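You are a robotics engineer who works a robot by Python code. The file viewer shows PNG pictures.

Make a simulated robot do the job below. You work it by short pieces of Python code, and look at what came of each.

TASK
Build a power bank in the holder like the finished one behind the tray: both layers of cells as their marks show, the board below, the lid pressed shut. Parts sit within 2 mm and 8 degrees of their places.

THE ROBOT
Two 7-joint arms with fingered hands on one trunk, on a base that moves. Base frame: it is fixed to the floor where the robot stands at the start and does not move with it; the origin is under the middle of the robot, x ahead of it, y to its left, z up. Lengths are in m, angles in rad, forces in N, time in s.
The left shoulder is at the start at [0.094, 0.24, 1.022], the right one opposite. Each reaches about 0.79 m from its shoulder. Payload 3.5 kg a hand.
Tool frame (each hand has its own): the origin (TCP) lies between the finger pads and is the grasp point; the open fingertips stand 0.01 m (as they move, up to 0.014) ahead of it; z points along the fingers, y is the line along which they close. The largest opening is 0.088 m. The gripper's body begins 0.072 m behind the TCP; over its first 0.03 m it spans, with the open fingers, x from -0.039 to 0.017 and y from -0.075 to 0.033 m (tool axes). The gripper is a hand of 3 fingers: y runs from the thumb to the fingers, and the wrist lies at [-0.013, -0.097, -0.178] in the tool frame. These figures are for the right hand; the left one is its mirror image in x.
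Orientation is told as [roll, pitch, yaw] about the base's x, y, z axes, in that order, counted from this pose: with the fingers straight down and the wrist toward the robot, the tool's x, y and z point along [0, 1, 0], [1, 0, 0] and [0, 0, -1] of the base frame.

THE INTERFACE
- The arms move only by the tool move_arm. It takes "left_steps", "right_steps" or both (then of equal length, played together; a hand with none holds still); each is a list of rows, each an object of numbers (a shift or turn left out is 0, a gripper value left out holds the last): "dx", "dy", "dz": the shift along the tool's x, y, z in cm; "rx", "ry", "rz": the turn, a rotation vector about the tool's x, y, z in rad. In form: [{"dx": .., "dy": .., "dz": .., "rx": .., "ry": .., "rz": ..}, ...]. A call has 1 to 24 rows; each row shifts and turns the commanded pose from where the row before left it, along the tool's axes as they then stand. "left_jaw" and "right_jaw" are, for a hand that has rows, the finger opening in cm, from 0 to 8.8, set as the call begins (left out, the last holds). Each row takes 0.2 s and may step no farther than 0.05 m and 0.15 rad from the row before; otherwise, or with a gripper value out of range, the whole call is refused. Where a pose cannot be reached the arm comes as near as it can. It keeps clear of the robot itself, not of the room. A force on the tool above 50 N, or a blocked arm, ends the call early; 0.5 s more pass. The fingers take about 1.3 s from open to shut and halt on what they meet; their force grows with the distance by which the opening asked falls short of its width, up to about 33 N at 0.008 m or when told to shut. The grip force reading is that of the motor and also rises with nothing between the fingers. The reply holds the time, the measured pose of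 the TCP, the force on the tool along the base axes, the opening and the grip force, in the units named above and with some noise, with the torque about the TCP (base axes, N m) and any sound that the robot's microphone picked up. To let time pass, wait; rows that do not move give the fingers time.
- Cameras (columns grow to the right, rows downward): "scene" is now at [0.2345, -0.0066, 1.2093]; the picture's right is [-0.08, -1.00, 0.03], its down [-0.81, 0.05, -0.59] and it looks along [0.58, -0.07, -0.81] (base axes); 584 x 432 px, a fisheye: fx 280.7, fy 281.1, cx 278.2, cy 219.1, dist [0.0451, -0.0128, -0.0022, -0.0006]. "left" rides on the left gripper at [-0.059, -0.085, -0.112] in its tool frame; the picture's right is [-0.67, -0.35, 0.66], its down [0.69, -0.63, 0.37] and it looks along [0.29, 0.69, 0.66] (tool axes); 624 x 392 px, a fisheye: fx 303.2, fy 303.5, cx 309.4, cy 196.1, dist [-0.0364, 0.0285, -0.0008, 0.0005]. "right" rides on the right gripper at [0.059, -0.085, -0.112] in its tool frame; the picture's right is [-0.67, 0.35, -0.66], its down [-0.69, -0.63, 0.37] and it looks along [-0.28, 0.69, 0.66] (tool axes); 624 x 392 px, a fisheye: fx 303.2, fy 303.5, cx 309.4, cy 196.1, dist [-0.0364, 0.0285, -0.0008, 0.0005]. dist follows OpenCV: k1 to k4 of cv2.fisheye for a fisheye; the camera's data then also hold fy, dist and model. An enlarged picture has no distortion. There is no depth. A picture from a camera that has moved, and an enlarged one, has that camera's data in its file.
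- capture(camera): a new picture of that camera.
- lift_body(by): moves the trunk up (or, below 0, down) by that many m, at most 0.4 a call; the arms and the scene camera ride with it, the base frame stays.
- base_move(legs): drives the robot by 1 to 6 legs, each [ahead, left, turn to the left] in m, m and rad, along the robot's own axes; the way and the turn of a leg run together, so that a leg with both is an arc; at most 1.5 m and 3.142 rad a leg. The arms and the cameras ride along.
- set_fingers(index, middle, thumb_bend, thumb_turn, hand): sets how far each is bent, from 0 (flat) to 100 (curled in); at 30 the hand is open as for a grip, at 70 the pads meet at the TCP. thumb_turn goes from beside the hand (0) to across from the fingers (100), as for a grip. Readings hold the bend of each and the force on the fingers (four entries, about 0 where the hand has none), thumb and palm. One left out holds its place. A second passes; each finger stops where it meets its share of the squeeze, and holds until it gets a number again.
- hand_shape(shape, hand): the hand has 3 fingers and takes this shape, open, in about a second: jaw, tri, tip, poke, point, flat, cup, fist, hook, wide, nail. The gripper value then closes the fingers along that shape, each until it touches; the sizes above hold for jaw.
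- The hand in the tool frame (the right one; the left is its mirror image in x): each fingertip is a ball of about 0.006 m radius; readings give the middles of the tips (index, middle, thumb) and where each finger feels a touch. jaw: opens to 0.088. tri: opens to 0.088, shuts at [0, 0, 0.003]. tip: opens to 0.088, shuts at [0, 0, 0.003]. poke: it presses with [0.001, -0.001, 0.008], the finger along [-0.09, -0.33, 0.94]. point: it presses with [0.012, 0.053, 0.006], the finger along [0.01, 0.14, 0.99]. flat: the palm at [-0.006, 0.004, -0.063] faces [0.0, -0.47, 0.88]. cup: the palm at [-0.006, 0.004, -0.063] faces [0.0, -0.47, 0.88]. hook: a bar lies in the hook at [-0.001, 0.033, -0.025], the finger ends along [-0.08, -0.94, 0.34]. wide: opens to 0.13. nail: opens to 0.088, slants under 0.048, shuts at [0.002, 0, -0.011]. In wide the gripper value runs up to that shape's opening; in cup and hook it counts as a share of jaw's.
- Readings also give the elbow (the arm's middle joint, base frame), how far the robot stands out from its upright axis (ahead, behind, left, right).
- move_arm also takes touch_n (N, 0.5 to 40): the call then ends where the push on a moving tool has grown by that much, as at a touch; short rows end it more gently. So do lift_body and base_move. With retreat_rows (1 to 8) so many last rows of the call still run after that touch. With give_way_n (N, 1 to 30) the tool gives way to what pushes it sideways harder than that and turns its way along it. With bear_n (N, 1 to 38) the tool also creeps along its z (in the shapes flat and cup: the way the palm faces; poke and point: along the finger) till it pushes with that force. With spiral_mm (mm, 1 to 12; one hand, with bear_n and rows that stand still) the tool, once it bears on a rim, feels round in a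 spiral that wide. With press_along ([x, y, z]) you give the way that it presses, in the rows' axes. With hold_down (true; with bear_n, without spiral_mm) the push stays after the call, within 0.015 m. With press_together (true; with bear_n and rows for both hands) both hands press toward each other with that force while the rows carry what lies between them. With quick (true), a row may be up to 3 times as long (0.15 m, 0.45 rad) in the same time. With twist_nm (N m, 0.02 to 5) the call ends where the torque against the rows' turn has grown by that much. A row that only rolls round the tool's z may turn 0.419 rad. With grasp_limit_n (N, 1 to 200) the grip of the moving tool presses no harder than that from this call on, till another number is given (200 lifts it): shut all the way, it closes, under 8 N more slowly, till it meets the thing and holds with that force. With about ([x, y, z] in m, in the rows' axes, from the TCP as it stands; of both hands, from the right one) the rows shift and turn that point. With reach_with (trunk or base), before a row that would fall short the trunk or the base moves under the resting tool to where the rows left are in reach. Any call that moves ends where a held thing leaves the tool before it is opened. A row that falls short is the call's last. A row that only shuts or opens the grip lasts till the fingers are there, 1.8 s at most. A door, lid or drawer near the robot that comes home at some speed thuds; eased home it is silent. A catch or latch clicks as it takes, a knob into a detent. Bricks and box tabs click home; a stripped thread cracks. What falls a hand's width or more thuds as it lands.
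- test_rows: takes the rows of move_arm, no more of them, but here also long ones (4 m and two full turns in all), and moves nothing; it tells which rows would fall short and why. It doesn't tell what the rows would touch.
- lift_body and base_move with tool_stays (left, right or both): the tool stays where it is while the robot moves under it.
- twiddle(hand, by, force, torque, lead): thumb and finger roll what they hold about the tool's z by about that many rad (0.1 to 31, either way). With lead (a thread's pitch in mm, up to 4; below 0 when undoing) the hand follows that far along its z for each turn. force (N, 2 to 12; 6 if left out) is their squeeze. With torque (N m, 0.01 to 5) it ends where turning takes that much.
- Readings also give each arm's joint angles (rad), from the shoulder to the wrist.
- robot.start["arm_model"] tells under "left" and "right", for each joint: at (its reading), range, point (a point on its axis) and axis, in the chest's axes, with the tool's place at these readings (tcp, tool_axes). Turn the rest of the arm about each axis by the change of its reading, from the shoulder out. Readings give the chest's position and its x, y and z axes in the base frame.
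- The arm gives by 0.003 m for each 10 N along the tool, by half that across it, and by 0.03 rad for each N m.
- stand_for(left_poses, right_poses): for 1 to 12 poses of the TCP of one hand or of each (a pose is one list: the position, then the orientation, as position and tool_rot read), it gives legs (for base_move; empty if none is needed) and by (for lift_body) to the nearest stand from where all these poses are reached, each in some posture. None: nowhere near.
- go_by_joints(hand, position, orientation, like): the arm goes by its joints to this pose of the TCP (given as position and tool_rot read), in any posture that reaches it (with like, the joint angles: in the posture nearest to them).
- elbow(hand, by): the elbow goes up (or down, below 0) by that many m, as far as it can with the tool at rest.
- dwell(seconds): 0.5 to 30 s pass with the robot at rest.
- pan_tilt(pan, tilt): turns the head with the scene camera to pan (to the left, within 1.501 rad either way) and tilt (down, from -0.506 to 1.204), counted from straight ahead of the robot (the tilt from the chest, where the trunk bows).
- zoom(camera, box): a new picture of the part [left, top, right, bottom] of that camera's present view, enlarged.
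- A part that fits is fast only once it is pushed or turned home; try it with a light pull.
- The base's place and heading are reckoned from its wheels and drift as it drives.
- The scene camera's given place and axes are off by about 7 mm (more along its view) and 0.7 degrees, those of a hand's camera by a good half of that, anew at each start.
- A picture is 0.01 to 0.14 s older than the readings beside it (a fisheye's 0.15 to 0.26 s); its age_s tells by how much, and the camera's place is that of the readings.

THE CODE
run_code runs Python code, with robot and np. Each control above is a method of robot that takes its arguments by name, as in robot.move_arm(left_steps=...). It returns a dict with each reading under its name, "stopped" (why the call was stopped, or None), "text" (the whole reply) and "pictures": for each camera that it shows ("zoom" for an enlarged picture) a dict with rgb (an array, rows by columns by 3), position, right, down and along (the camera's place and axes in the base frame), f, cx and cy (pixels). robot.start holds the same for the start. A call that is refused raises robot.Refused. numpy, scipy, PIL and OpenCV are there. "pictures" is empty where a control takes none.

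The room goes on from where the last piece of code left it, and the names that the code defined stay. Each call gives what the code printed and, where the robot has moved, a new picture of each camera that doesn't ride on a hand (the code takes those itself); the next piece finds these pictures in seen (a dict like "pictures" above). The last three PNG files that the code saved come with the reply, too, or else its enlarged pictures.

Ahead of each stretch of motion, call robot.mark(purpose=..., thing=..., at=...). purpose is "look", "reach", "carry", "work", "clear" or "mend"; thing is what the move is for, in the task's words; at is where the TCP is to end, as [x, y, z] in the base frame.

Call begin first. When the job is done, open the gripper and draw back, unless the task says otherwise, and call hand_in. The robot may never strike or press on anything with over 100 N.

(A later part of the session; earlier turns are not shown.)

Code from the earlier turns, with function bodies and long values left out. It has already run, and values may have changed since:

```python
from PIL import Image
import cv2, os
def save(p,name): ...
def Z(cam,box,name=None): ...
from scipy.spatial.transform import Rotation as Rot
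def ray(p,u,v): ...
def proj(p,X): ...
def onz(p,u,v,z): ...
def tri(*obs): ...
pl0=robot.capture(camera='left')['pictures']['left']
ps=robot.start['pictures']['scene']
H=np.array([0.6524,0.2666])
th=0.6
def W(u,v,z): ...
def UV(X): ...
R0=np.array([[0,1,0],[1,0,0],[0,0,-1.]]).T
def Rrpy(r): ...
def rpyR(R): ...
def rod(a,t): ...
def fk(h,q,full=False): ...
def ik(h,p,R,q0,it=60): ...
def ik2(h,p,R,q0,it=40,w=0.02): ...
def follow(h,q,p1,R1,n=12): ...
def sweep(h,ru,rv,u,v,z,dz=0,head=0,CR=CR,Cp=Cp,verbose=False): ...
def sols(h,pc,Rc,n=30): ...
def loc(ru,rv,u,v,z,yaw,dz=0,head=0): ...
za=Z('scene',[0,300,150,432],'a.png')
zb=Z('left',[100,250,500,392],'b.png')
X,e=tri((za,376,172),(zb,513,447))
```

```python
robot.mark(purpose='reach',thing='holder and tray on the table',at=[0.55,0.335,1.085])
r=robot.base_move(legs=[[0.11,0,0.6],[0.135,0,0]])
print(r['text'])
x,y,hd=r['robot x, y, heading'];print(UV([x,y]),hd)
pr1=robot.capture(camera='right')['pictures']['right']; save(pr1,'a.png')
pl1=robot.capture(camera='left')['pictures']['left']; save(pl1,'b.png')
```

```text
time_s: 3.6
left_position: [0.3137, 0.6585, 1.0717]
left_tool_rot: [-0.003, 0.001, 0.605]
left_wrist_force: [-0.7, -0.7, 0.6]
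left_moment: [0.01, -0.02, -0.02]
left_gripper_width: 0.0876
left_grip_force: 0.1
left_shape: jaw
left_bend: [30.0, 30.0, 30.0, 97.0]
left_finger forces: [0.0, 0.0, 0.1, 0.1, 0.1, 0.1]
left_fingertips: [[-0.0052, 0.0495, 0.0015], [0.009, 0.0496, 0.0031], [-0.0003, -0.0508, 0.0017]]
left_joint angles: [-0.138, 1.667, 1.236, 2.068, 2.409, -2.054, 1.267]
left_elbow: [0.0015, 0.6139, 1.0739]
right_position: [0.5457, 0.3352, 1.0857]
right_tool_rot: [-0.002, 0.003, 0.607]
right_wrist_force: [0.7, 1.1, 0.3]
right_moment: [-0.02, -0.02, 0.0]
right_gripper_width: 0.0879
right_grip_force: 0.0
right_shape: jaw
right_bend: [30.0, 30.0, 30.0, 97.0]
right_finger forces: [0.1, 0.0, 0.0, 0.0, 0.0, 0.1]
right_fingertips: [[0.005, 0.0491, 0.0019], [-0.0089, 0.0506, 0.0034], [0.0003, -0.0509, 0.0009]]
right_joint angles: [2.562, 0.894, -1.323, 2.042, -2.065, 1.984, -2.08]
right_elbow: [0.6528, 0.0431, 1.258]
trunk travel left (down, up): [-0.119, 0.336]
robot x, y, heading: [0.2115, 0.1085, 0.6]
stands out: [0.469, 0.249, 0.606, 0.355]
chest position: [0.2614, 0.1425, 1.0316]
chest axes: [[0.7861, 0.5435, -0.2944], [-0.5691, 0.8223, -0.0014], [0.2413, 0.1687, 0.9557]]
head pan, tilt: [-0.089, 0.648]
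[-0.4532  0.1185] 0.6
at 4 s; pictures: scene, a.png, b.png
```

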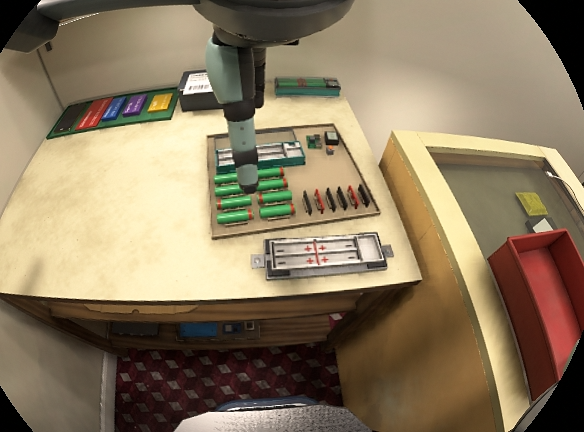

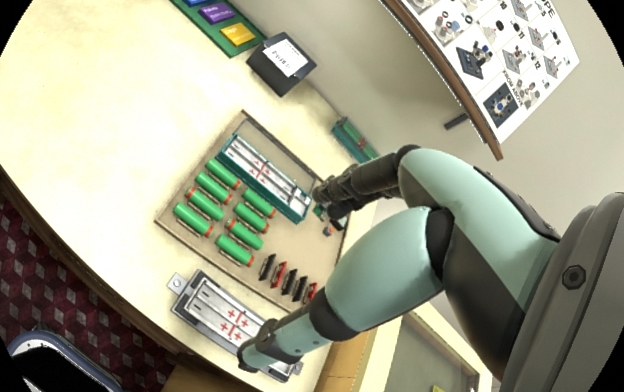

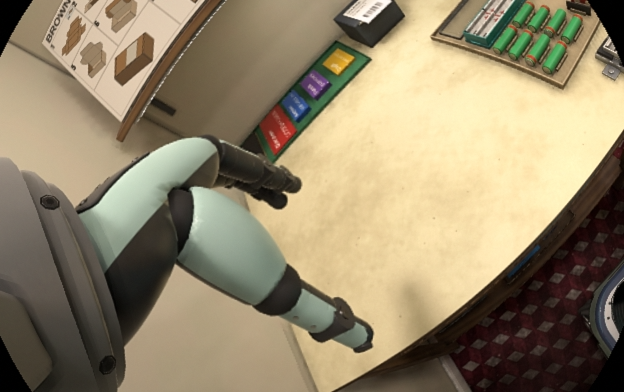

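```python
S1={}
S1['hl']=Z('scene',[245,220,330,300],'a.png')
S1['hr']=Z('scene',[312,215,398,295],'b.png')
S1['sample']=Z('scene',[270,55,345,120],'c.png')
```

```text
6.65 times; it has an f, cx and cy of its own (584, 584, 3) 1867.8 227.0 10.7
6.11 times; it has an f, cx and cy of its own (584, 584, 3) 1714.6 -207.2 54.6
6.88 times; it has an f, cx and cy of its own (584, 584, 3) 1931.9 62.5 1284.9
at 4 s; pictures: a.png, b.png, c.png
```

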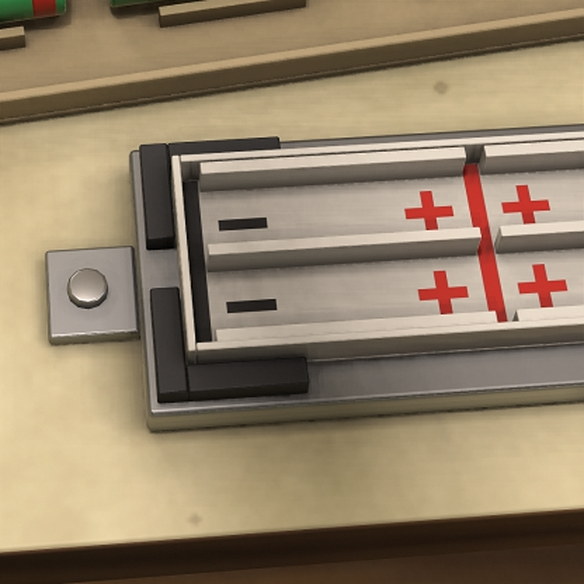

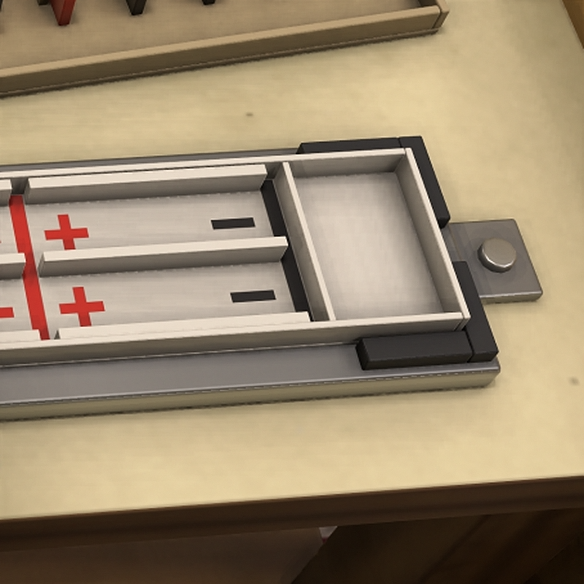

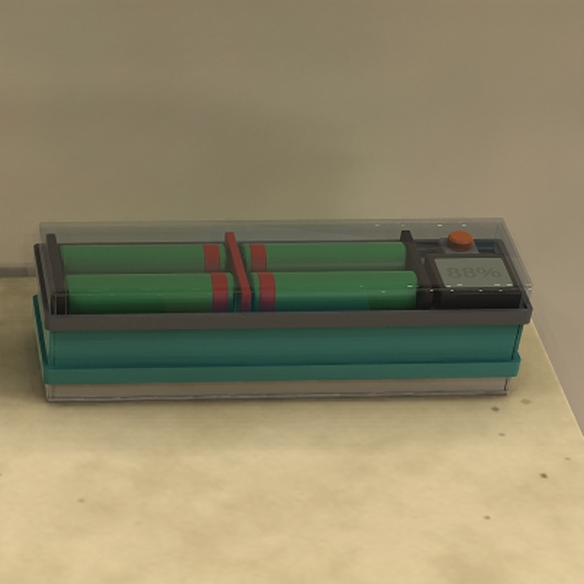

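```python
S1['plates']=Z('scene',[296,165,376,235],'a.png')
S1['small']=Z('scene',[275,115,350,175],'b.png')
R1={}
R1['frame']=Z('right',[205,115,325,235],'c.png')
```

```text
6.89 times; it has an f, cx and cy of its own (584, 584, 3) 1934.7 -123.1 430.4
7.33 times; it has an f, cx and cy of its own (584, 584, 3) 2057.6 23.9 859.6
4.86 times; it has an f, cx and cy of its own (624, 624, 3) 1474.9 546.1 424.1
at 4 s; pictures: a.png, b.png, c.png
```

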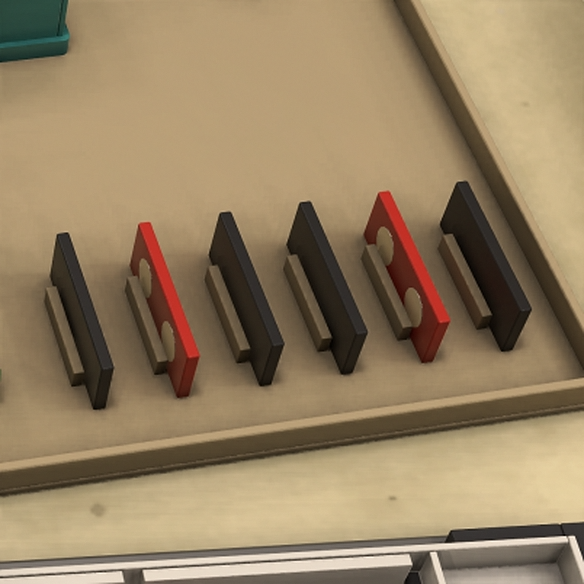

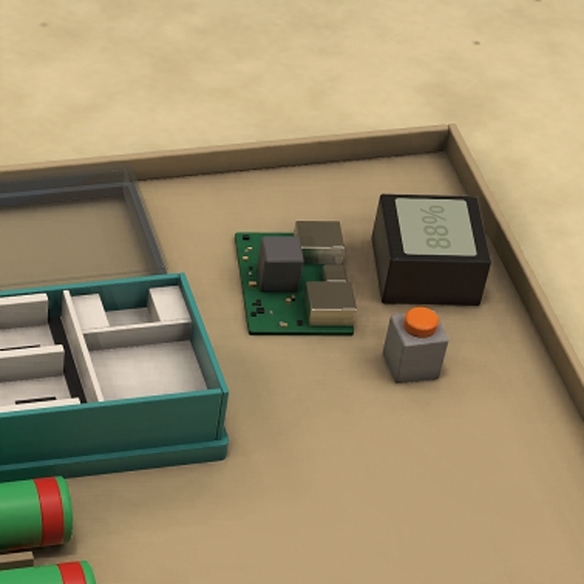

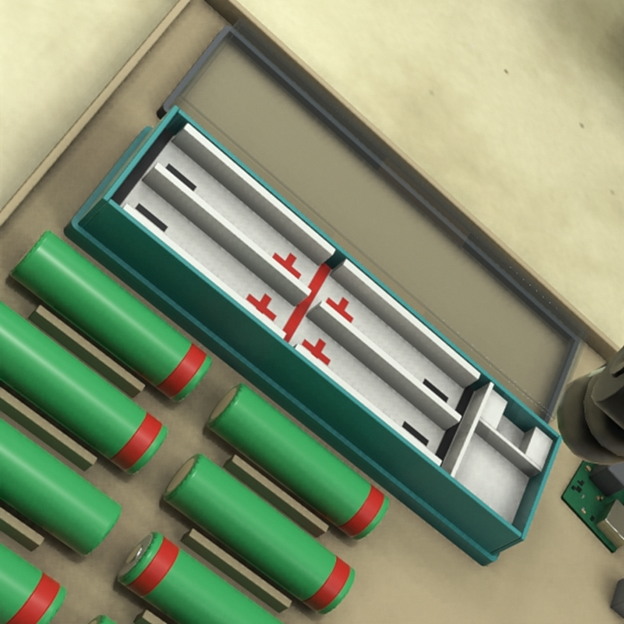

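```python
import copy
Rth=Rot.from_euler('z',th).as_matrix()
H3=np.array([H[0],H[1],0.])
def toT(X): return (np.array(X,float)-H3)@Rth
def toB(X): return np.array(X,float)@Rth.T+H3
CAL={'scene':np.zeros(6),'left':np.zeros(6),'right':np.zeros(6)}
def campose(p,cal=None):
    # camera pose in the table frame, with the mount correction
    c=CAL[p['cam']] if cal is None else cal
    R=np.array([p['right'],p['down'],p['along']],float).T
    U,_,Vt=np.linalg.svd(R);R=U@Vt
    o=np.array(p['position'],float)+R@c[:3];R=R@Rot.from_rotvec(c[3:]).as_matrix()
    o,R=toT(o),Rth.T@R
    if 'adj' in p and cal is None:
        a=p['adj'];o=o+a[:3];R=Rot.from_rotvec(a[3:]).as_matrix()@R
    return o,R
def projc(p,c):
    if p.get('model')=='fisheye':
        r=np.hypot(c[...,0],c[...,1])+1e-12; t=np.arctan2(r,c[...,2]); k=p['dist']
        td=t*(1+k[0]*t**2+k[1]*t**4+k[2]*t**6+k[3]*t**8)
        return np.stack([p['f']*td*c[...,0]/r+p['cx'],p['fy']*td*c[...,1]/r+p['cy']],-1)
    z=np.where(c[...,2]>1e-4,c[...,2],1e-9)
    return np.stack([p['f']*c[...,0]/z+p['cx'],p['f']*c[...,1]/z+p['cy']],-1)
def P(p,X,cal=None):
    o,R=campose(p,cal);return projc(p,(np.array(X,float)-o)@R)
def dirc(p,u,v):
    if p.get('model')=='fisheye':
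        K=np.array([[p['f'],0,p['cx']],[0,p['fy'],p['cy']],[0,0,1.]])
        x,y=cv2.fisheye.undistortPoints(np.array([[[u,v]]],float),K,np.array(p['dist'],float))[0,0]
    else: x=(u-p['cx'])/p['f']; y=(v-p['cy'])/p['f']
    d=np.array([x,y,1.]);return d/np.linalg.norm(d)
def RAY(p,u,v,cal=None):
    o,R=campose(p,cal);return o,R@dirc(p,u,v)
def ONZ(p,u,v,z):
    o,d=RAY(p,u,v);return o+d*(z-o[2])/d[2]
def TRI(*obs):
    A=np.zeros((3,3));b=np.zeros(3);rs=[RAY(*o) for o in obs]
    for o,d in rs:
        M=np.eye(3)-np.outer(d,d);A+=M;b+=M@o
    X=np.linalg.solve(A,b)
    return X,[round(1e3*float(np.linalg.norm(np.cross(X-o,d))),2) for o,d in rs]
def cap(cam):
    r=robot.capture(camera=cam);p=dict(r['pictures'][cam]);p['cam']=cam;return p
def zm(cam,box):
    r=robot.zoom(camera=cam,box=[int(round(b)) for b in box]);p=dict(r['pictures']['zoom']);p['cam']=cam;return p
def tiles(cam,box,size=90):
    w,h=box[2]-box[0],box[3]-box[1]
    nx=max(1,int(np.ceil((w-size)/(size*.9)))+1);ny=max(1,int(np.ceil((h-size)/(size*.9)))+1)
    xs=np.linspace(box[0],box[2]-size,nx) if nx>1 else [(box[0]+box[2]-size)/2]
    ys=np.linspace(box[1],box[3]-size,ny) if ny>1 else [(box[1]+box[3]-size)/2]
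    W_,H_=(584,432) if cam=='scene' else (624,392)
    out=[]
    for y in ys:
        for x in xs:
            x=min(max(x,0),W_-size);y=min(max(y,0),H_-size)
            try: out.append(zm(cam,[x,y,x+size,y+size]))
            except robot.Refused as e: print('refused',x,y,e)
    return out
def warp(T,X):
    img=np.zeros(X.shape[:2]+(3,),np.uint8);best=np.full(X.shape[:2],-1.)
    for p in T:
        uv=P(p,X).astype(np.float32);h,w=p['rgb'].shape[:2]
        m=np.minimum(np.minimum(uv[...,0],w-1-uv[...,0]),np.minimum(uv[...,1],h-1-uv[...,1]))
        if p.get('model')=='fisheye': m=np.where(m>0,0.01,-2)
        s=(m>0)&(m>best)
        if s.any():
            im=cv2.remap(p['rgb'],np.clip(uv[...,0],-5,5000),np.clip(uv[...,1],-5,5000),cv2.INTER_CUBIC);img[s]=im[s];best[s]=m[s]
    return img
def ortho(T,z,ur,vr,res=0.00025,grid=0.01,name=None):
    us=np.arange(ur[1],ur[0],-res);vs=np.arange(vr[1],vr[0],-res)
    X=np.stack(np.broadcast_arrays(us[:,None],vs[None,:],z),-1)
    img=warp(T,X)
    if name:
        g=img.copy()
        for u in np.arange(np.ceil(ur[0]/grid),ur[1]/grid)*grid:
            y=int(round((ur[1]-u)/res));cv2.line(g,(0,y),(8,y),(0,0,255),1);cv2.putText(g,'%d'%round(u*1e3),(9,y+4),0,0.35,(0,0,255),1)
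        for v in np.arange(np.ceil(vr[0]/grid),vr[1]/grid)*grid:
            x=int(round((vr[1]-v)/res));cv2.line(g,(x,0),(x,8),(0,0,255),1);cv2.putText(g,'%d'%round(v*1e3),(x-10,20),0,0.35,(0,0,255),1)
        Image.fromarray(g).save(name)
    return img
for p in S1.values(): p['cam']='scene'
for p in R1.values(): p['cam']='right'
import time
t=time.time()
TS1=tiles('scene',[170,110,420,305]);TR1=tiles('right',[130,100,370,390],100)
print(len(TS1),len(TR1),time.time()-t)
ortho(TS1,0.798,(-0.08,0.42),(-0.18,0.28),0.0005,0.02,'a.png');ortho(TR1,0.798,(-0.08,0.42),(-0.18,0.28),0.0005,0.02,'b.png')
print([ (p['position'],p['along']) for p in TR1[:4]])
```

```text
9 12 26.031368732452393
[(array([0.443 , 0.3365, 1.198 ]), array([ 0.7331,  0.1568, -0.6618])), (array([0.443 , 0.3365, 1.198 ]), array([ 0.7331,  0.1568, -0.6618])), (array([0.443 , 0.3365, 1.198 ]), array([ 0.7331,  0.1568, -0.6618])), (array([0.443 , 0.3365, 1.198 ]), array([ 0.7331,  0.1568, -0.6618]))]
at 4 s; pictures: a.png, b.png
```

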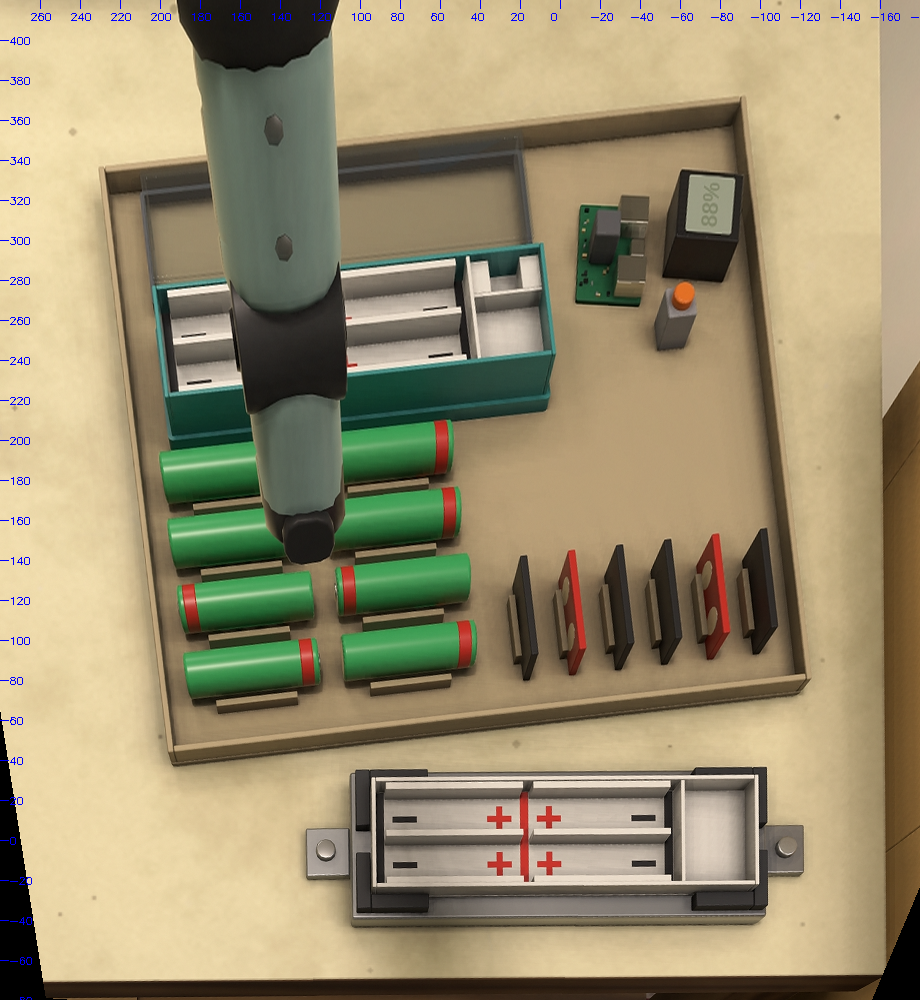

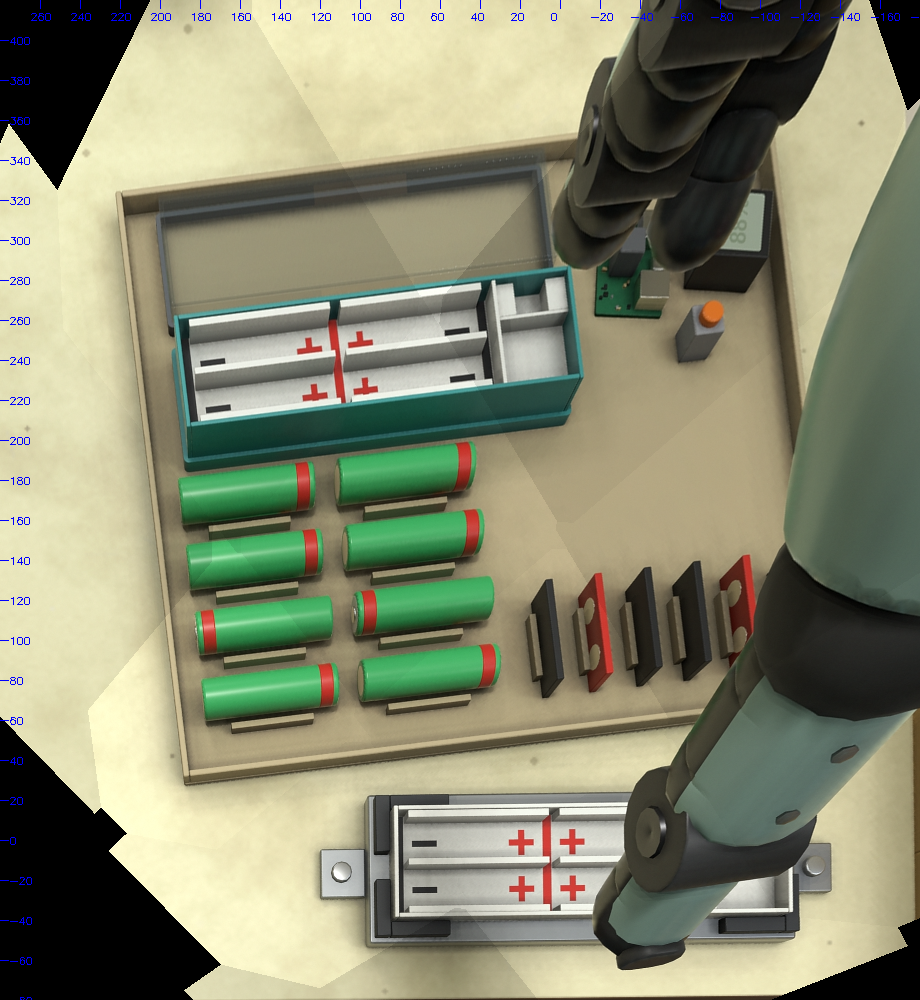

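```python
from scipy.spatial.transform import Slerp
last=r=robot.dwell(seconds=0.5) if False else r
def pose_of(r,h='right'):
    return toT(r[h+'_position']),Rth.T@Rrpy(r[h+'_tool_rot'])
def RT(yaw,pitch=0,roll=0):
    # yaw in degrees in the table frame; pitch, roll about the yawed axes
    return Rot.from_euler('xyz',np.radians([roll,pitch,yaw])).as_matrix()@R0
def ypr(R): return np.degrees(Rot.from_matrix(R@R0.T).as_euler('xyz'))[::-1]
def rows_from(p0,Ra,poses):
    out=[]
    for p,R in poses:
        d=Ra.T@(np.array(p)-p0)*100;w=Rot.from_matrix(Ra.T@R).as_rotvec()
        out.append(dict(dx=float(d[0]),dy=float(d[1]),dz=float(d[2]),rx=float(w[0]),ry=float(w[1]),rz=float(w[2])));p0,Ra=np.array(p),R
    return out
def path(p0,Ra,p1,R1,via=(),v=0.035,w=0.13,rspan=(0,1),turn=None,n=None):
    # Bezier from p0 over the control points to p1, eased at both ends
    C=np.array([p0,*via,p1],float);t=np.linspace(0,1,400)
    from math import comb
    k=len(C)-1;B=sum(comb(k,i)*(t**i*(1-t)**(k-i))[:,None]*C[i] for i in range(k+1))
    if turn is None:
        rv=Rot.from_matrix(R1@Ra.T).as_rotvec();Rf=lambda a:Rot.from_rotvec(rv*a).as_matrix()@Ra;ang=np.linalg.norm(rv)
    else:
        Rz=lambda a:Rot.from_euler('z',np.radians(turn)*a).as_matrix()
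        rest=Rot.from_matrix((Rz(1)@Ra).T@R1).as_rotvec();Rf=lambda a:Rz(a)@Ra@Rot.from_rotvec(rest*a).as_matrix();ang=abs(np.radians(turn))+np.linalg.norm(rest)
    a=np.clip((t-rspan[0])/(rspan[1]-rspan[0]),0,1)
    ds=np.maximum(np.linalg.norm(np.diff(B,axis=0),axis=1)/v,np.diff(a)*ang/w)+1e-9
    s=np.r_[0,np.cumsum(ds)];tot=s[-1]
    if n is None: n=int(np.ceil(tot+1.0)) if tot>1 else (2 if tot>0.25 else 1)
    wt=np.ones(n)
    if n>2: wt[0]=0.55;wt[-1]=0.45
    q=np.cumsum(wt)/wt.sum()*tot
    tt=np.interp(q,s,t)
    return [(np.array([np.interp(x,t,B[:,j]) for j in range(3)]),Rf(float(np.interp(x,t,a)))) for x in tt]
def show(r,h='right'):
    p,R=pose_of(r,h)
    print('t',r['time_s'],'uvz',(p*1e3).round(1),'ypr',ypr(R).round(2),'F',(np.array(r[h+'_wrist_force'])@Rth).round(1),'w',r[h+'_gripper_width'],'g',r[h+'_grip_force'],'ff',r[h+'_finger forces'],'q',r[h+'_joint angles'],'stop',r['stopped'])
    base=set(robot.start.keys())
    for ln in r['text'].split('\n'):
        if ln.split(':')[0] not in base: print('   >',ln)
def run(poses,jaw=None,h='right',still=0,quiet=False,**kw):
    global last
    rows=rows_from(*pose_of(last,h),poses)+[dict(dx=0.)]*still
    while rows:
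        part,rows=rows[:24],rows[24:]
        a={h+'_steps':part,**kw}
        if jaw is not None:a[h+'_jaw']=jaw
        last=robot.move_arm(**a)
        if last['stopped']:break
    if not quiet or last['stopped']: show(last,h)
    return last
def go(p,R=None,jaw=None,via=(),v=0.035,w=0.13,rspan=(0,1),turn=None,n=None,h='right',**kw):
    p0,Ra=pose_of(last,h)
    return run(path(p0,Ra,np.array(p,float),Ra if R is None else R,via,v,w,rspan,turn,n),jaw,h,**kw)
def test(wps,h='right'):
    print(robot.test_rows(**{h+'_steps':rows_from(*pose_of(last,h),wps)})['text'])
def mark(purpose,thing,p): robot.mark(purpose=purpose,thing=thing,at=[round(float(x),4) for x in toB(p)])
print(last.keys());show(last)
test([([0.03,-0.10,0.97],RT(0)),([0.08,-0.05,0.92],RT(-45)),([0.105,-0.03,0.87],RT(-85)),([0.105,-0.03,0.815],RT(-85)),([0.105,-0.03,0.87],RT(-85)),([0,0.087,0.87],RT(-90)),([0,0.087,0.825],RT(-90)),([0,-0.055,0.825],RT(-90)),([0.11,-0.095,0.815],RT(-85)),([0.08,0.14,0.86],RT(5)),([0.18,0.16,0.81],RT(5)),([0,0.05,0.83],RT(0)),([-0.01,-0.02,0.83],RT(0)),([0,-0.078,0.82],RT(0)),([0.285,-0.025,0.81],RT(0)),([0.295,-0.07,0.815],RT(0)),([0.23,0.1,0.82],RT(5)),([0.305,0.11,0.81],RT(5))])
```

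```text
dict_keys(['stopped', 'text', 'time_s', 'left_position', 'left_tool_rot', 'left_wrist_force', 'left_moment', 'left_gripper_width', 'left_grip_force', 'left_shape', 'left_bend', 'left_finger forces', 'left_fingertips', 'left_joint angles', 'left_elbow', 'right_position', 'right_tool_rot', 'right_wrist_force', 'right_moment', 'right_gripper_width', 'right_grip_force', 'right_shape', 'right_bend', 'right_finger forces', 'right_fingertips', 'right_joint angles', 'right_elbow', 'trunk travel left (down, up)', 'robot x, y, heading', 'stands out', 'chest position', 'chest axes', 'head pan, tilt', 'pictures'])
t 3.6 uvz [ -49.3  116.9 1085.7] ypr [ 0.4   0.17 -0.11] F [1.2 0.5 0.3] w 0.0879 g 0.0 ff [0.1, 0.0, 0.0, 0.0, 0.0, 0.1] q [2.562, 0.894, -1.323, 2.042, -2.065, 1.984, -2.08] stop None
every row is in reach
right fingertips at the last pose, as now bent (base frame): [[0.877, 0.564, 0.809], [0.887, 0.554, 0.808], [0.804, 0.497, 0.81]]
at 4 s; pictures: scene
```

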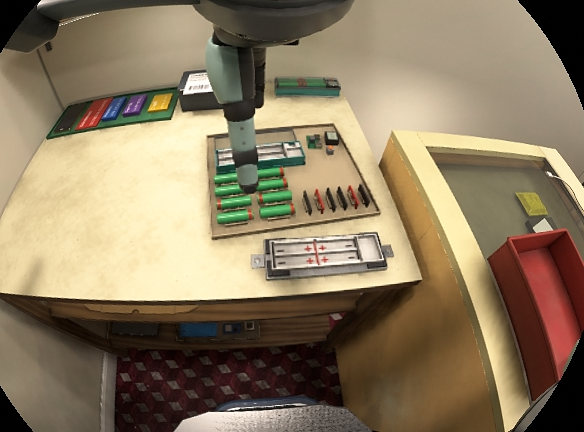

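```python
mark('reach','black contact plate',[0.105,-0.03,0.82])
go([0.02,-0.11,0.965],RT(0),jaw=5.0,via=[[-0.01,0.0,1.05]])
pA=cap('right');save(pA,'a.png')
TRA=tiles('right',[100,0,400,392],110)
print(len(TRA))
ortho(TRA+[pA],0.798,(-0.08,0.42),(-0.18,0.28),0.0005,0.02,'b.png')
TS2=tiles('scene',[170,60,420,305])
ortho(TS2,0.798,(-0.08,0.42),(-0.18,0.28),0.0005,0.02,'c.png')
```

```text
t 5.9 uvz [  20.  -110.   964.6] ypr [-0.11  0.23  0.  ] F [ 1.2  0.7 -0.5] w 0.0489 g 0.0 ff [0.0, 0.0, 0.0, 0.0, 0.1, 0.1] q [2.103, 1.66, -1.443, 2.381, -2.203, 1.531, -2.323] stop None
   > right joints allow a turn about the tool's z of: [5.934, -0.524]
12
at 6 s; pictures: scene, a.png, b.png, c.png
```

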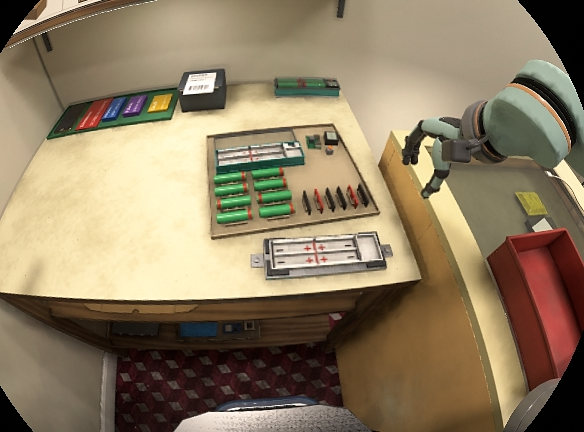

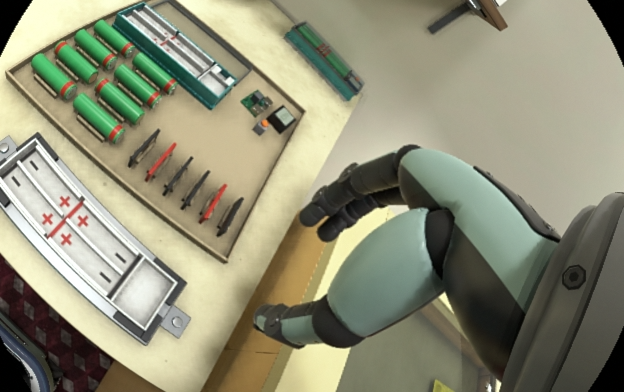

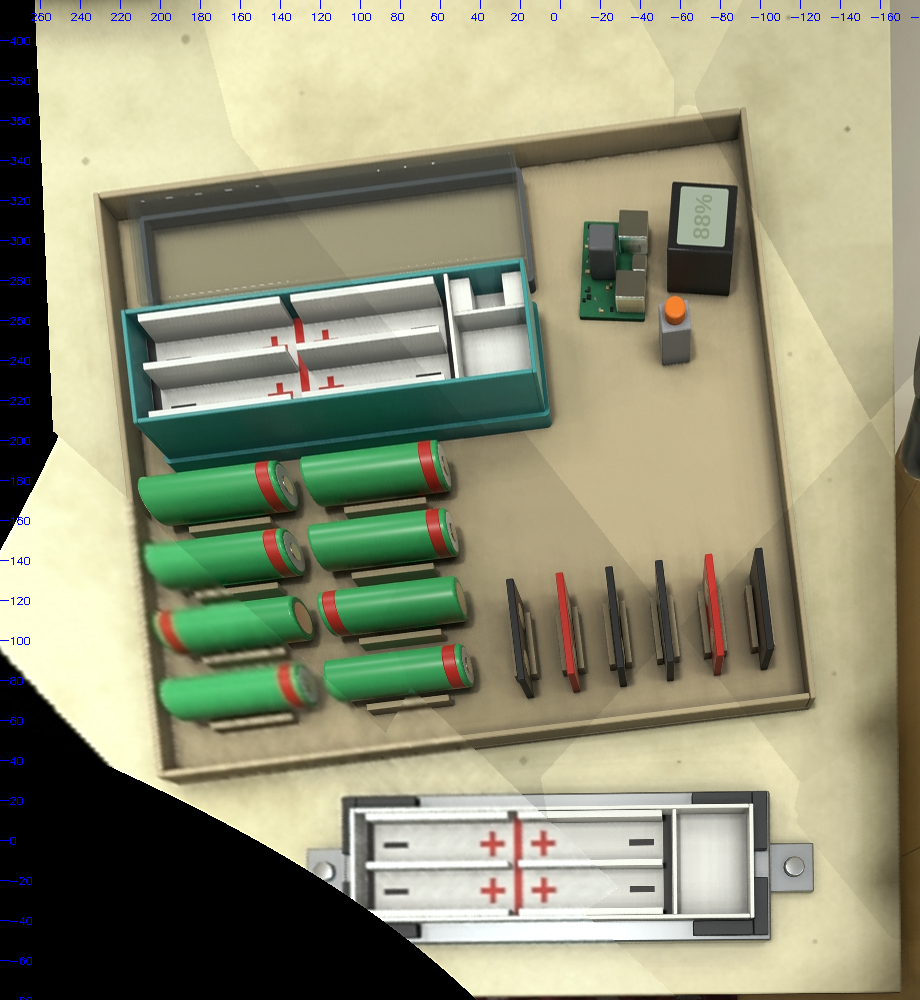

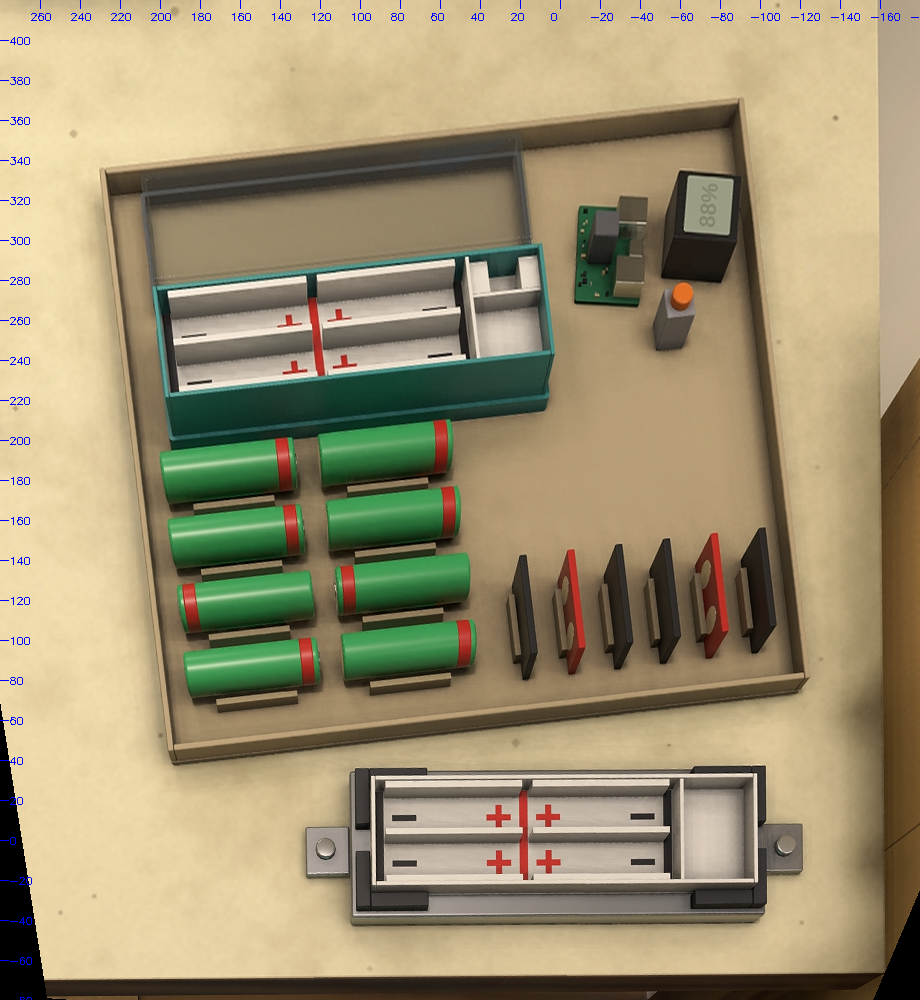

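```python
zA1=zm('right',[125,125,195,195]);save(zA1,'a.png')
zA2=zm('right',[175,165,250,240]);save(zA2,'b.png')
zA3=zm('right',[285,20,370,105]);save(zA3,'c.png')
```

```text
at 6 s; pictures: a.png, b.png, c.png
```

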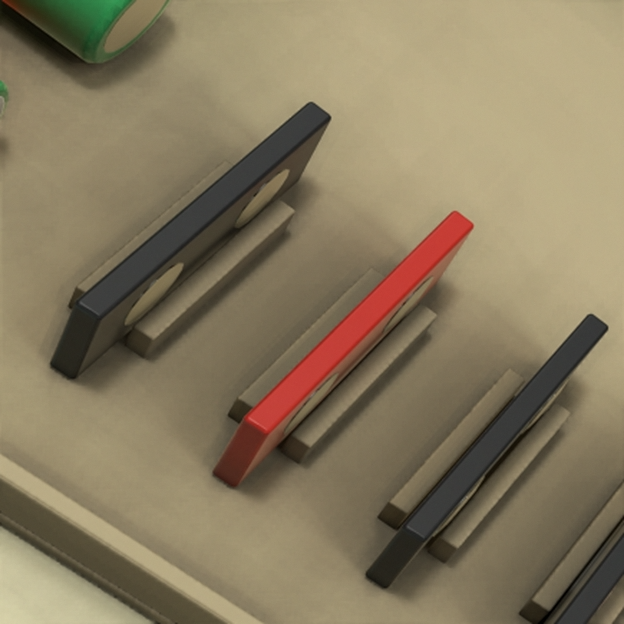

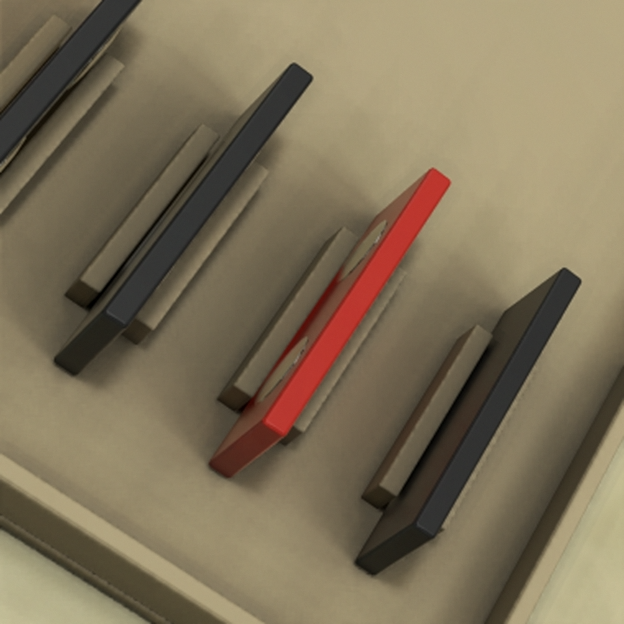

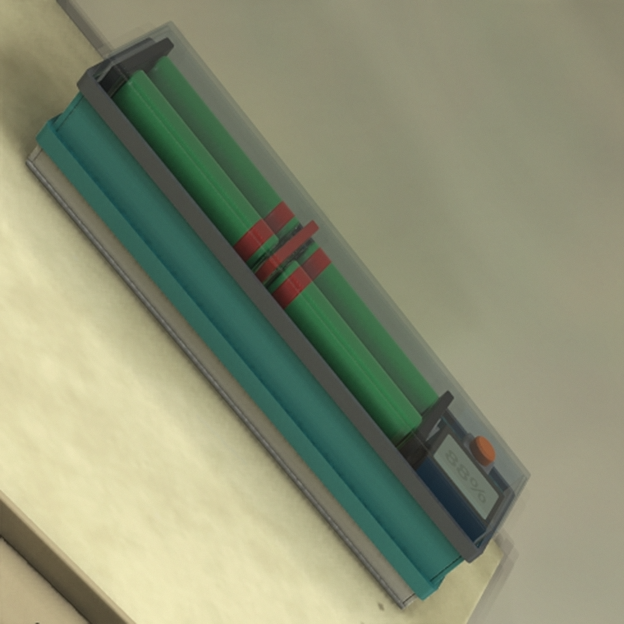

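```python
go([0.06,-0.04,0.915],RT(-42),jaw=1.2)
pB=cap('right');save(pB,'a.png')
TRB=tiles('right',[0,0,460,392],110)
print(len(TRB))
ortho(TRB+[pB],0.798,(-0.08,0.42),(-0.18,0.28),0.0005,0.02,'b.png')
c=P(cap('scene'),pose_of(last)[0]);zB=zm('scene',[c[0]-60,c[1]-80,c[0]+60,c[1]+40]);save(zB,'c.png')
rB=last;print(last['right_fingertips'])
```

```text
t 8.6 uvz [ 61.3 -41.5 916.3] ypr [-41.88  -0.46   0.23] F [-0.5  0.1  0.1] w 0.012 g 0.0 ff [0.0, 0.0, 0.0, 0.1, 0.0, 0.1] q [2.142, 1.082, -1.597, 2.124, -2.529, 2.115, -1.672] stop None
   > right joints allow a turn about the tool's z of: [5.061, -1.396]
20
[[0.0049, 0.0107, 0.0028], [-0.0088, 0.0111, 0.0028], [0.0002, -0.0128, 0.0027]]
at 9 s; pictures: scene, a.png, b.png, c.png
```

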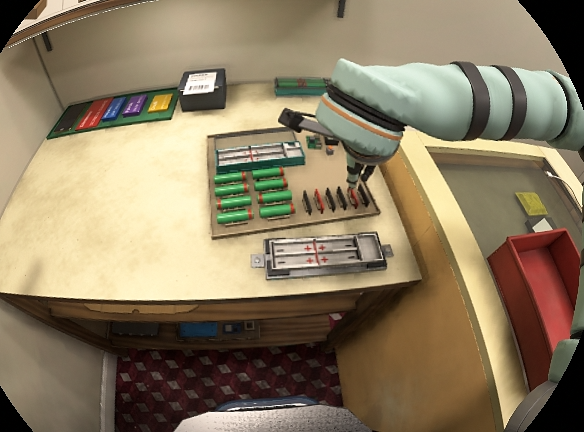

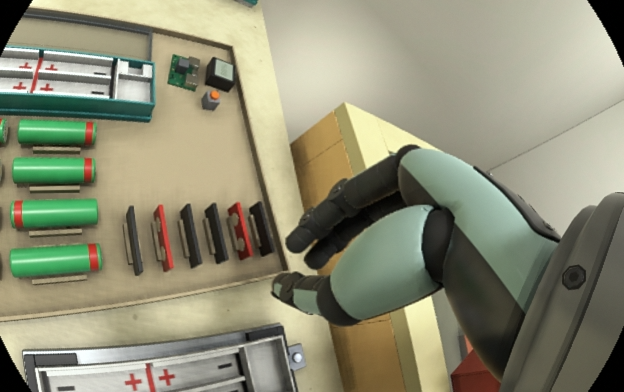

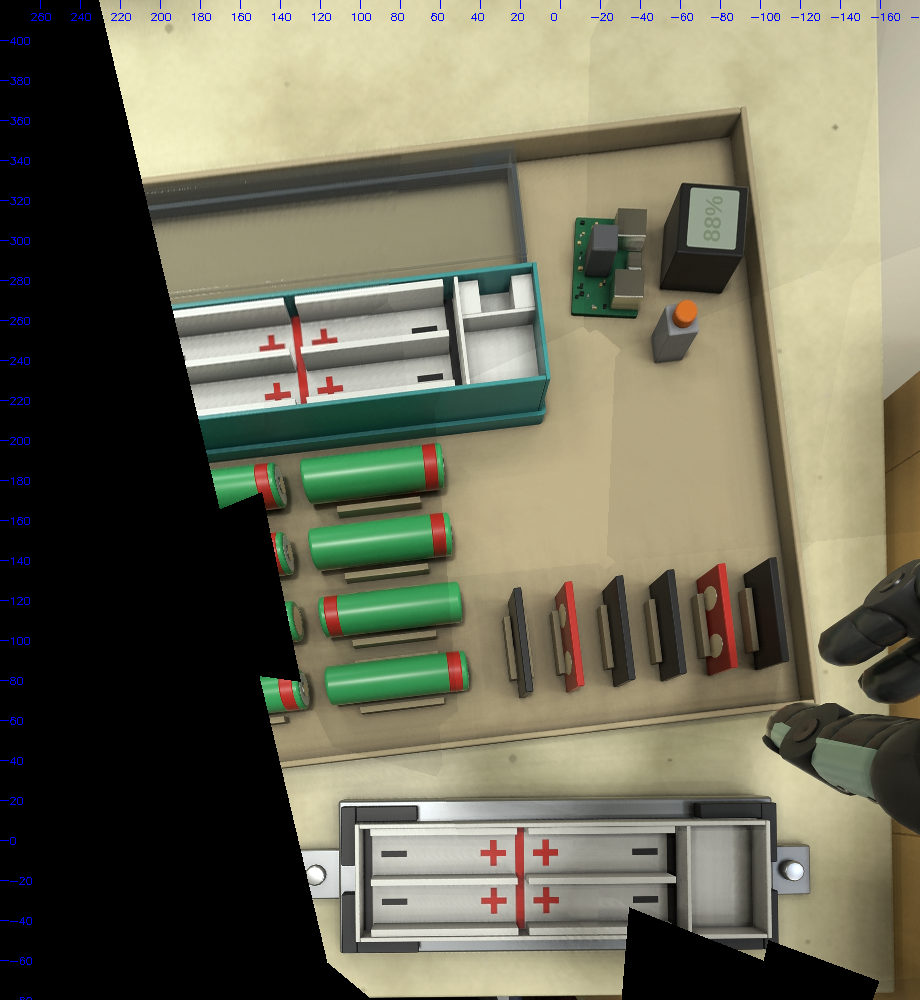

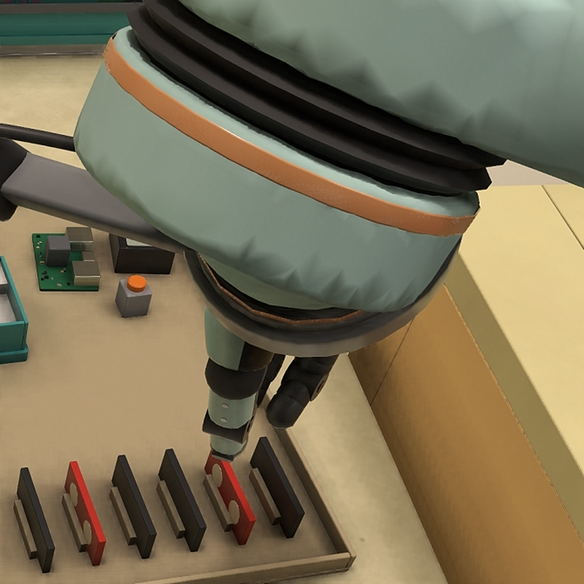

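```python
go([0.095,0.014,0.862],RT(-84),still=2)
pC=cap('right');save(pC,'a.png')
TRC=tiles('right',[0,0,460,392],110)
print(len(TRC))
ortho(TRC+[pC],0.798,(-0.08,0.42),(-0.18,0.28),0.0005,0.02,'b.png')
c=P(cap('scene'),pose_of(last)[0]);zC=zm('scene',[c[0]-45,c[1]-45,c[0]+45,c[1]+45]);save(zC,'c.png')
rC=last;print(last['right_fingertips'])
```

```text
t 10.5 uvz [ 94.3  15.7 862.4] ypr [-84.22   0.29  -0.34] F [-0.  -0.9 -0.3] w 0.012 g 0.1 ff [0.1, 0.1, 0.0, 0.1, 0.0, 0.0] q [2.084, 0.658, -1.677, 1.56, -2.407, 2.374, -1.299] stop None
   > left_mean force: [0.13, -0.14, -0.28]
   > right_mean force: [0.0, 0.32, -0.35]
   > right joints allow a turn about the tool's z of: [4.189, -2.269]
20
[[0.0049, 0.0107, 0.0028], [-0.0088, 0.0111, 0.0028], [0.0002, -0.0128, 0.0027]]
at 11 s; pictures: scene, a.png, b.png, c.png
```

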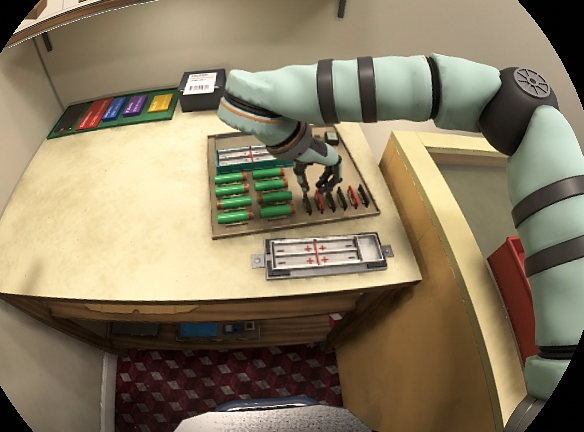

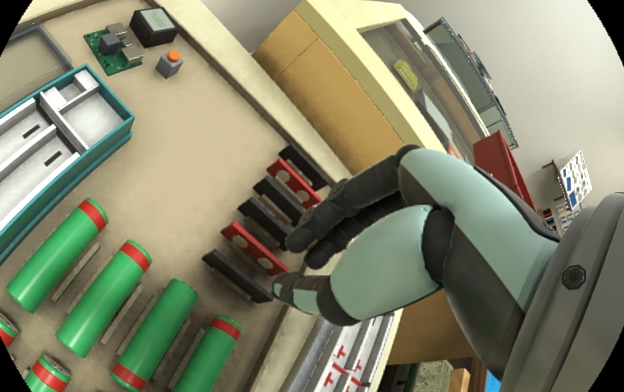

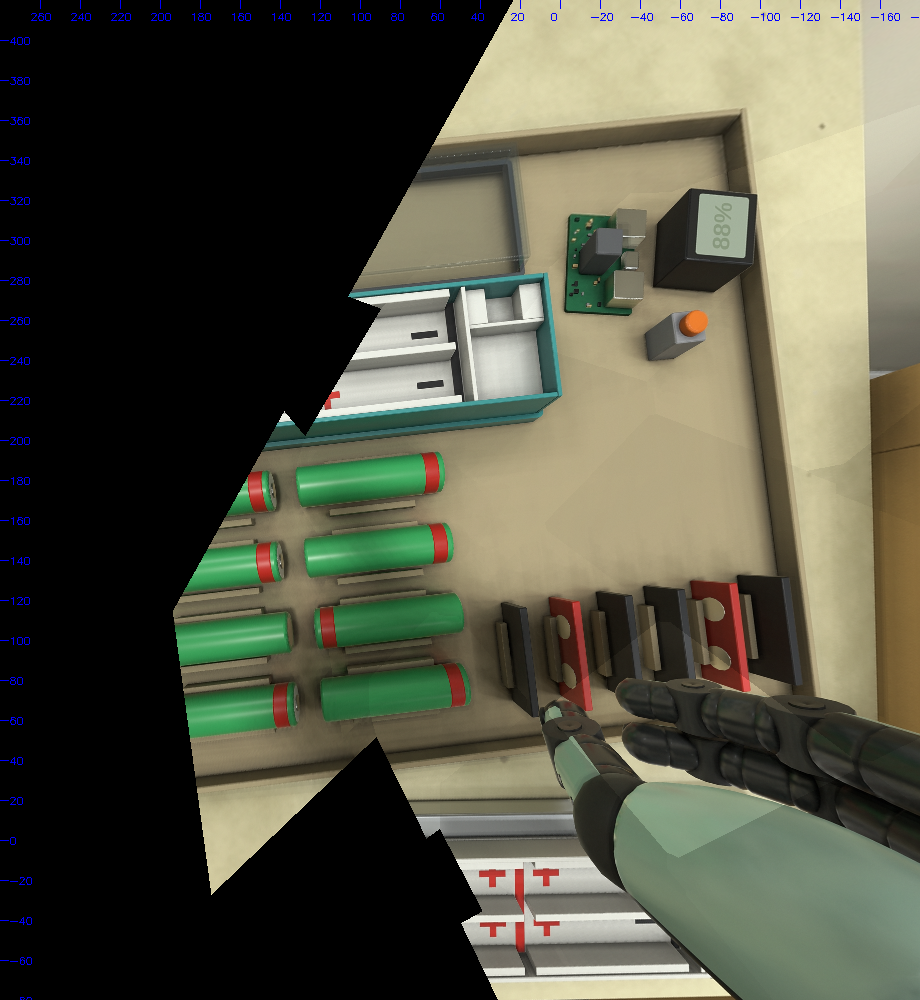

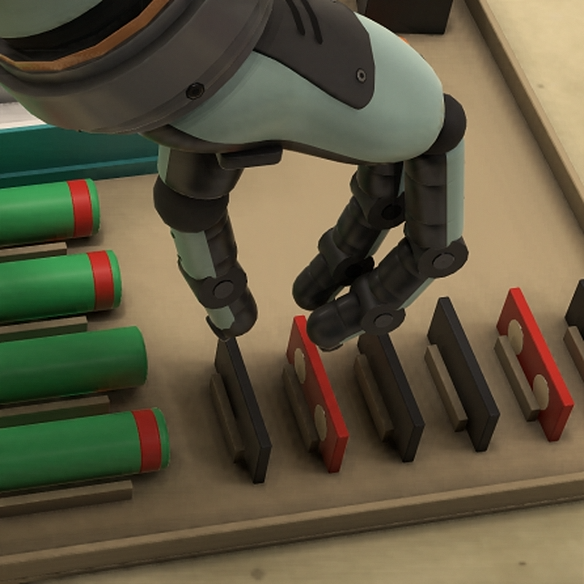

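```python
from scipy import ndimage as ndi
def blob(T,u,v,z,kind,half=0.008,res=0.0001):
    img=ortho(T,z,(u-half,u+half),(v-half,v+half),res).astype(float)
    g=img.mean(2);n=g.shape[0]
    if kind=='speck':
        s=ndi.gaussian_filter(ndi.median_filter(g[::4,::4],31),2);s=cv2.resize(s,g.shape[::-1])-ndi.gaussian_filter(g,2)
    elif kind=='red': s=img[...,0]-0.5*(img[...,1]+img[...,2])
    elif kind=='dark': s=np.percentile(g,75)-ndi.gaussian_filter(g,1)
    elif kind=='screen': s=ndi.gaussian_filter(img[...,1],1)
    c0=np.array(g.shape)//2;k=int(0.0015/res)
    if kind=='screen': m=(s>0.6*np.median(s[c0[0]-60:c0[0]+60,c0[1]-60:c0[1]+60]))&(img[...,1]>img[...,2]*1.08)&(img[...,1]>img[...,0]*0.97)
    else:
        pk=s[c0[0]-k:c0[0]+k,c0[1]-k:c0[1]+k].max();m=s>0.5*pk
    lab,nl=ndi.label(m);d=ndi.distance_transform_edt(lab==0,return_indices=True)[1]
    m=ndi.binary_fill_holes(lab==lab[d[0][tuple(c0)],d[1][tuple(c0)]])
    cy,cx=ndi.center_of_mass(m)
    vis=img.astype(np.uint8).copy();vis[m^ndi.binary_erosion(m)]=(0,0,255)
    return np.array([u+half-cy*res,v+half-cx*res,z]),cv2.resize(vis,(100,100),interpolation=cv2.INTER_AREA)
VIEWS={'S2':TS2,'R1':TR1,'RA':TRA,'RB':TRB,'RC':TRC}
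clk={'sp1':('speck',dict(S2=(835,118),R1=(861,123),RA=(847,129),RB=(835,127),RC=(822,126))),
'sp2':('speck',dict(S2=(515,743),R1=(534,761),RA=(523,761),RB=(513,759),RC=(504,759))),
'sp3':('speck',dict(S2=(818,468),RA=(828,478),RB=(818,475),RC=(809,473))),
'sp4':('speck',dict(S2=(73,133),R1=(86,153),RA=(85,161))),
'sp5':('speck',dict(S2=(172,13),R1=(188,29),RA=(185,39),RB=(169,28))),
'sp6':('speck',dict(S2=(788,923),RA=(815,941))),
'x1':('red',dict(S2=(498,817),R1=(521,842),RA=(492,843),RB=(493,853))),
'x2':('red',dict(S2=(548,816),R1=(572,841),RA=(543,843),RB=(545,853))),
'x3':('red',dict(S2=(498,862),R1=(522,889),RA=(493,890),RB=(493,901))),
'x4':('red',dict(S2=(548,862),R1=(572,887),RA=(543,889),RB=(546,900))),
'd1':('dark',dict(S2=(404,818),R1=(424,844),RA=(396,845),RB=(394,854))),
'd2':('dark',dict(S2=(404,863),R1=(424,890),RA=(396,891),RB=(394,902))),
'd3':('dark',dict(S2=(642,816),RA=(641,842),RB=(645,851))),
'd4':('dark',dict(S2=(643,862),RA=(642,889))),
'scr':('screen',dict(S2=(709,204),RA=(703,216),RB=(714,218),RC=(722,226))),
'fd1':('dark',dict(R1=(457,331),RB=(424,330),RC=(424,335))),
'fd2':('dark',dict(R1=(462,378),RB=(430,378),RC=(430,384)))}
OBS=[];sheet=np.zeros((500,100*len(clk),3),np.uint8)
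for j,(fn,(kind,d)) in enumerate(clk.items()):
    for vn,(x,y) in d.items():
        X,vis=blob(VIEWS[vn],0.42-y*0.0005,0.28-x*0.0005,0.798,kind,half=0.02 if kind=='screen' else 0.009)
        o,R=campose(VIEWS[vn][0]);dd=R.T@(X-o);OBS.append((vn,fn,dd/np.linalg.norm(dd)))
        i=list(VIEWS).index(vn);sheet[i*100:i*100+100,j*100:j*100+100]=vis
Image.fromarray(sheet).save('a.png')
for vn,T in VIEWS.items(): print(vn,campose(T[0])[0],np.ptp([p['position'] for p in T],axis=0))
```

```text
S2 [-0.2195  0.1103  1.2093] [0. 0. 0.]
R1 [-0.1334  0.1759  1.198 ] [0. 0. 0.]
RA [-0.0636 -0.0506  1.0773] [0. 0. 0.]
RB [0.0375 0.0608 1.0279] [0. 0. 0.]
RC [0.1445 0.1073 0.9763] [0. 0. 0.]
at 11 s; pictures: a.png
```

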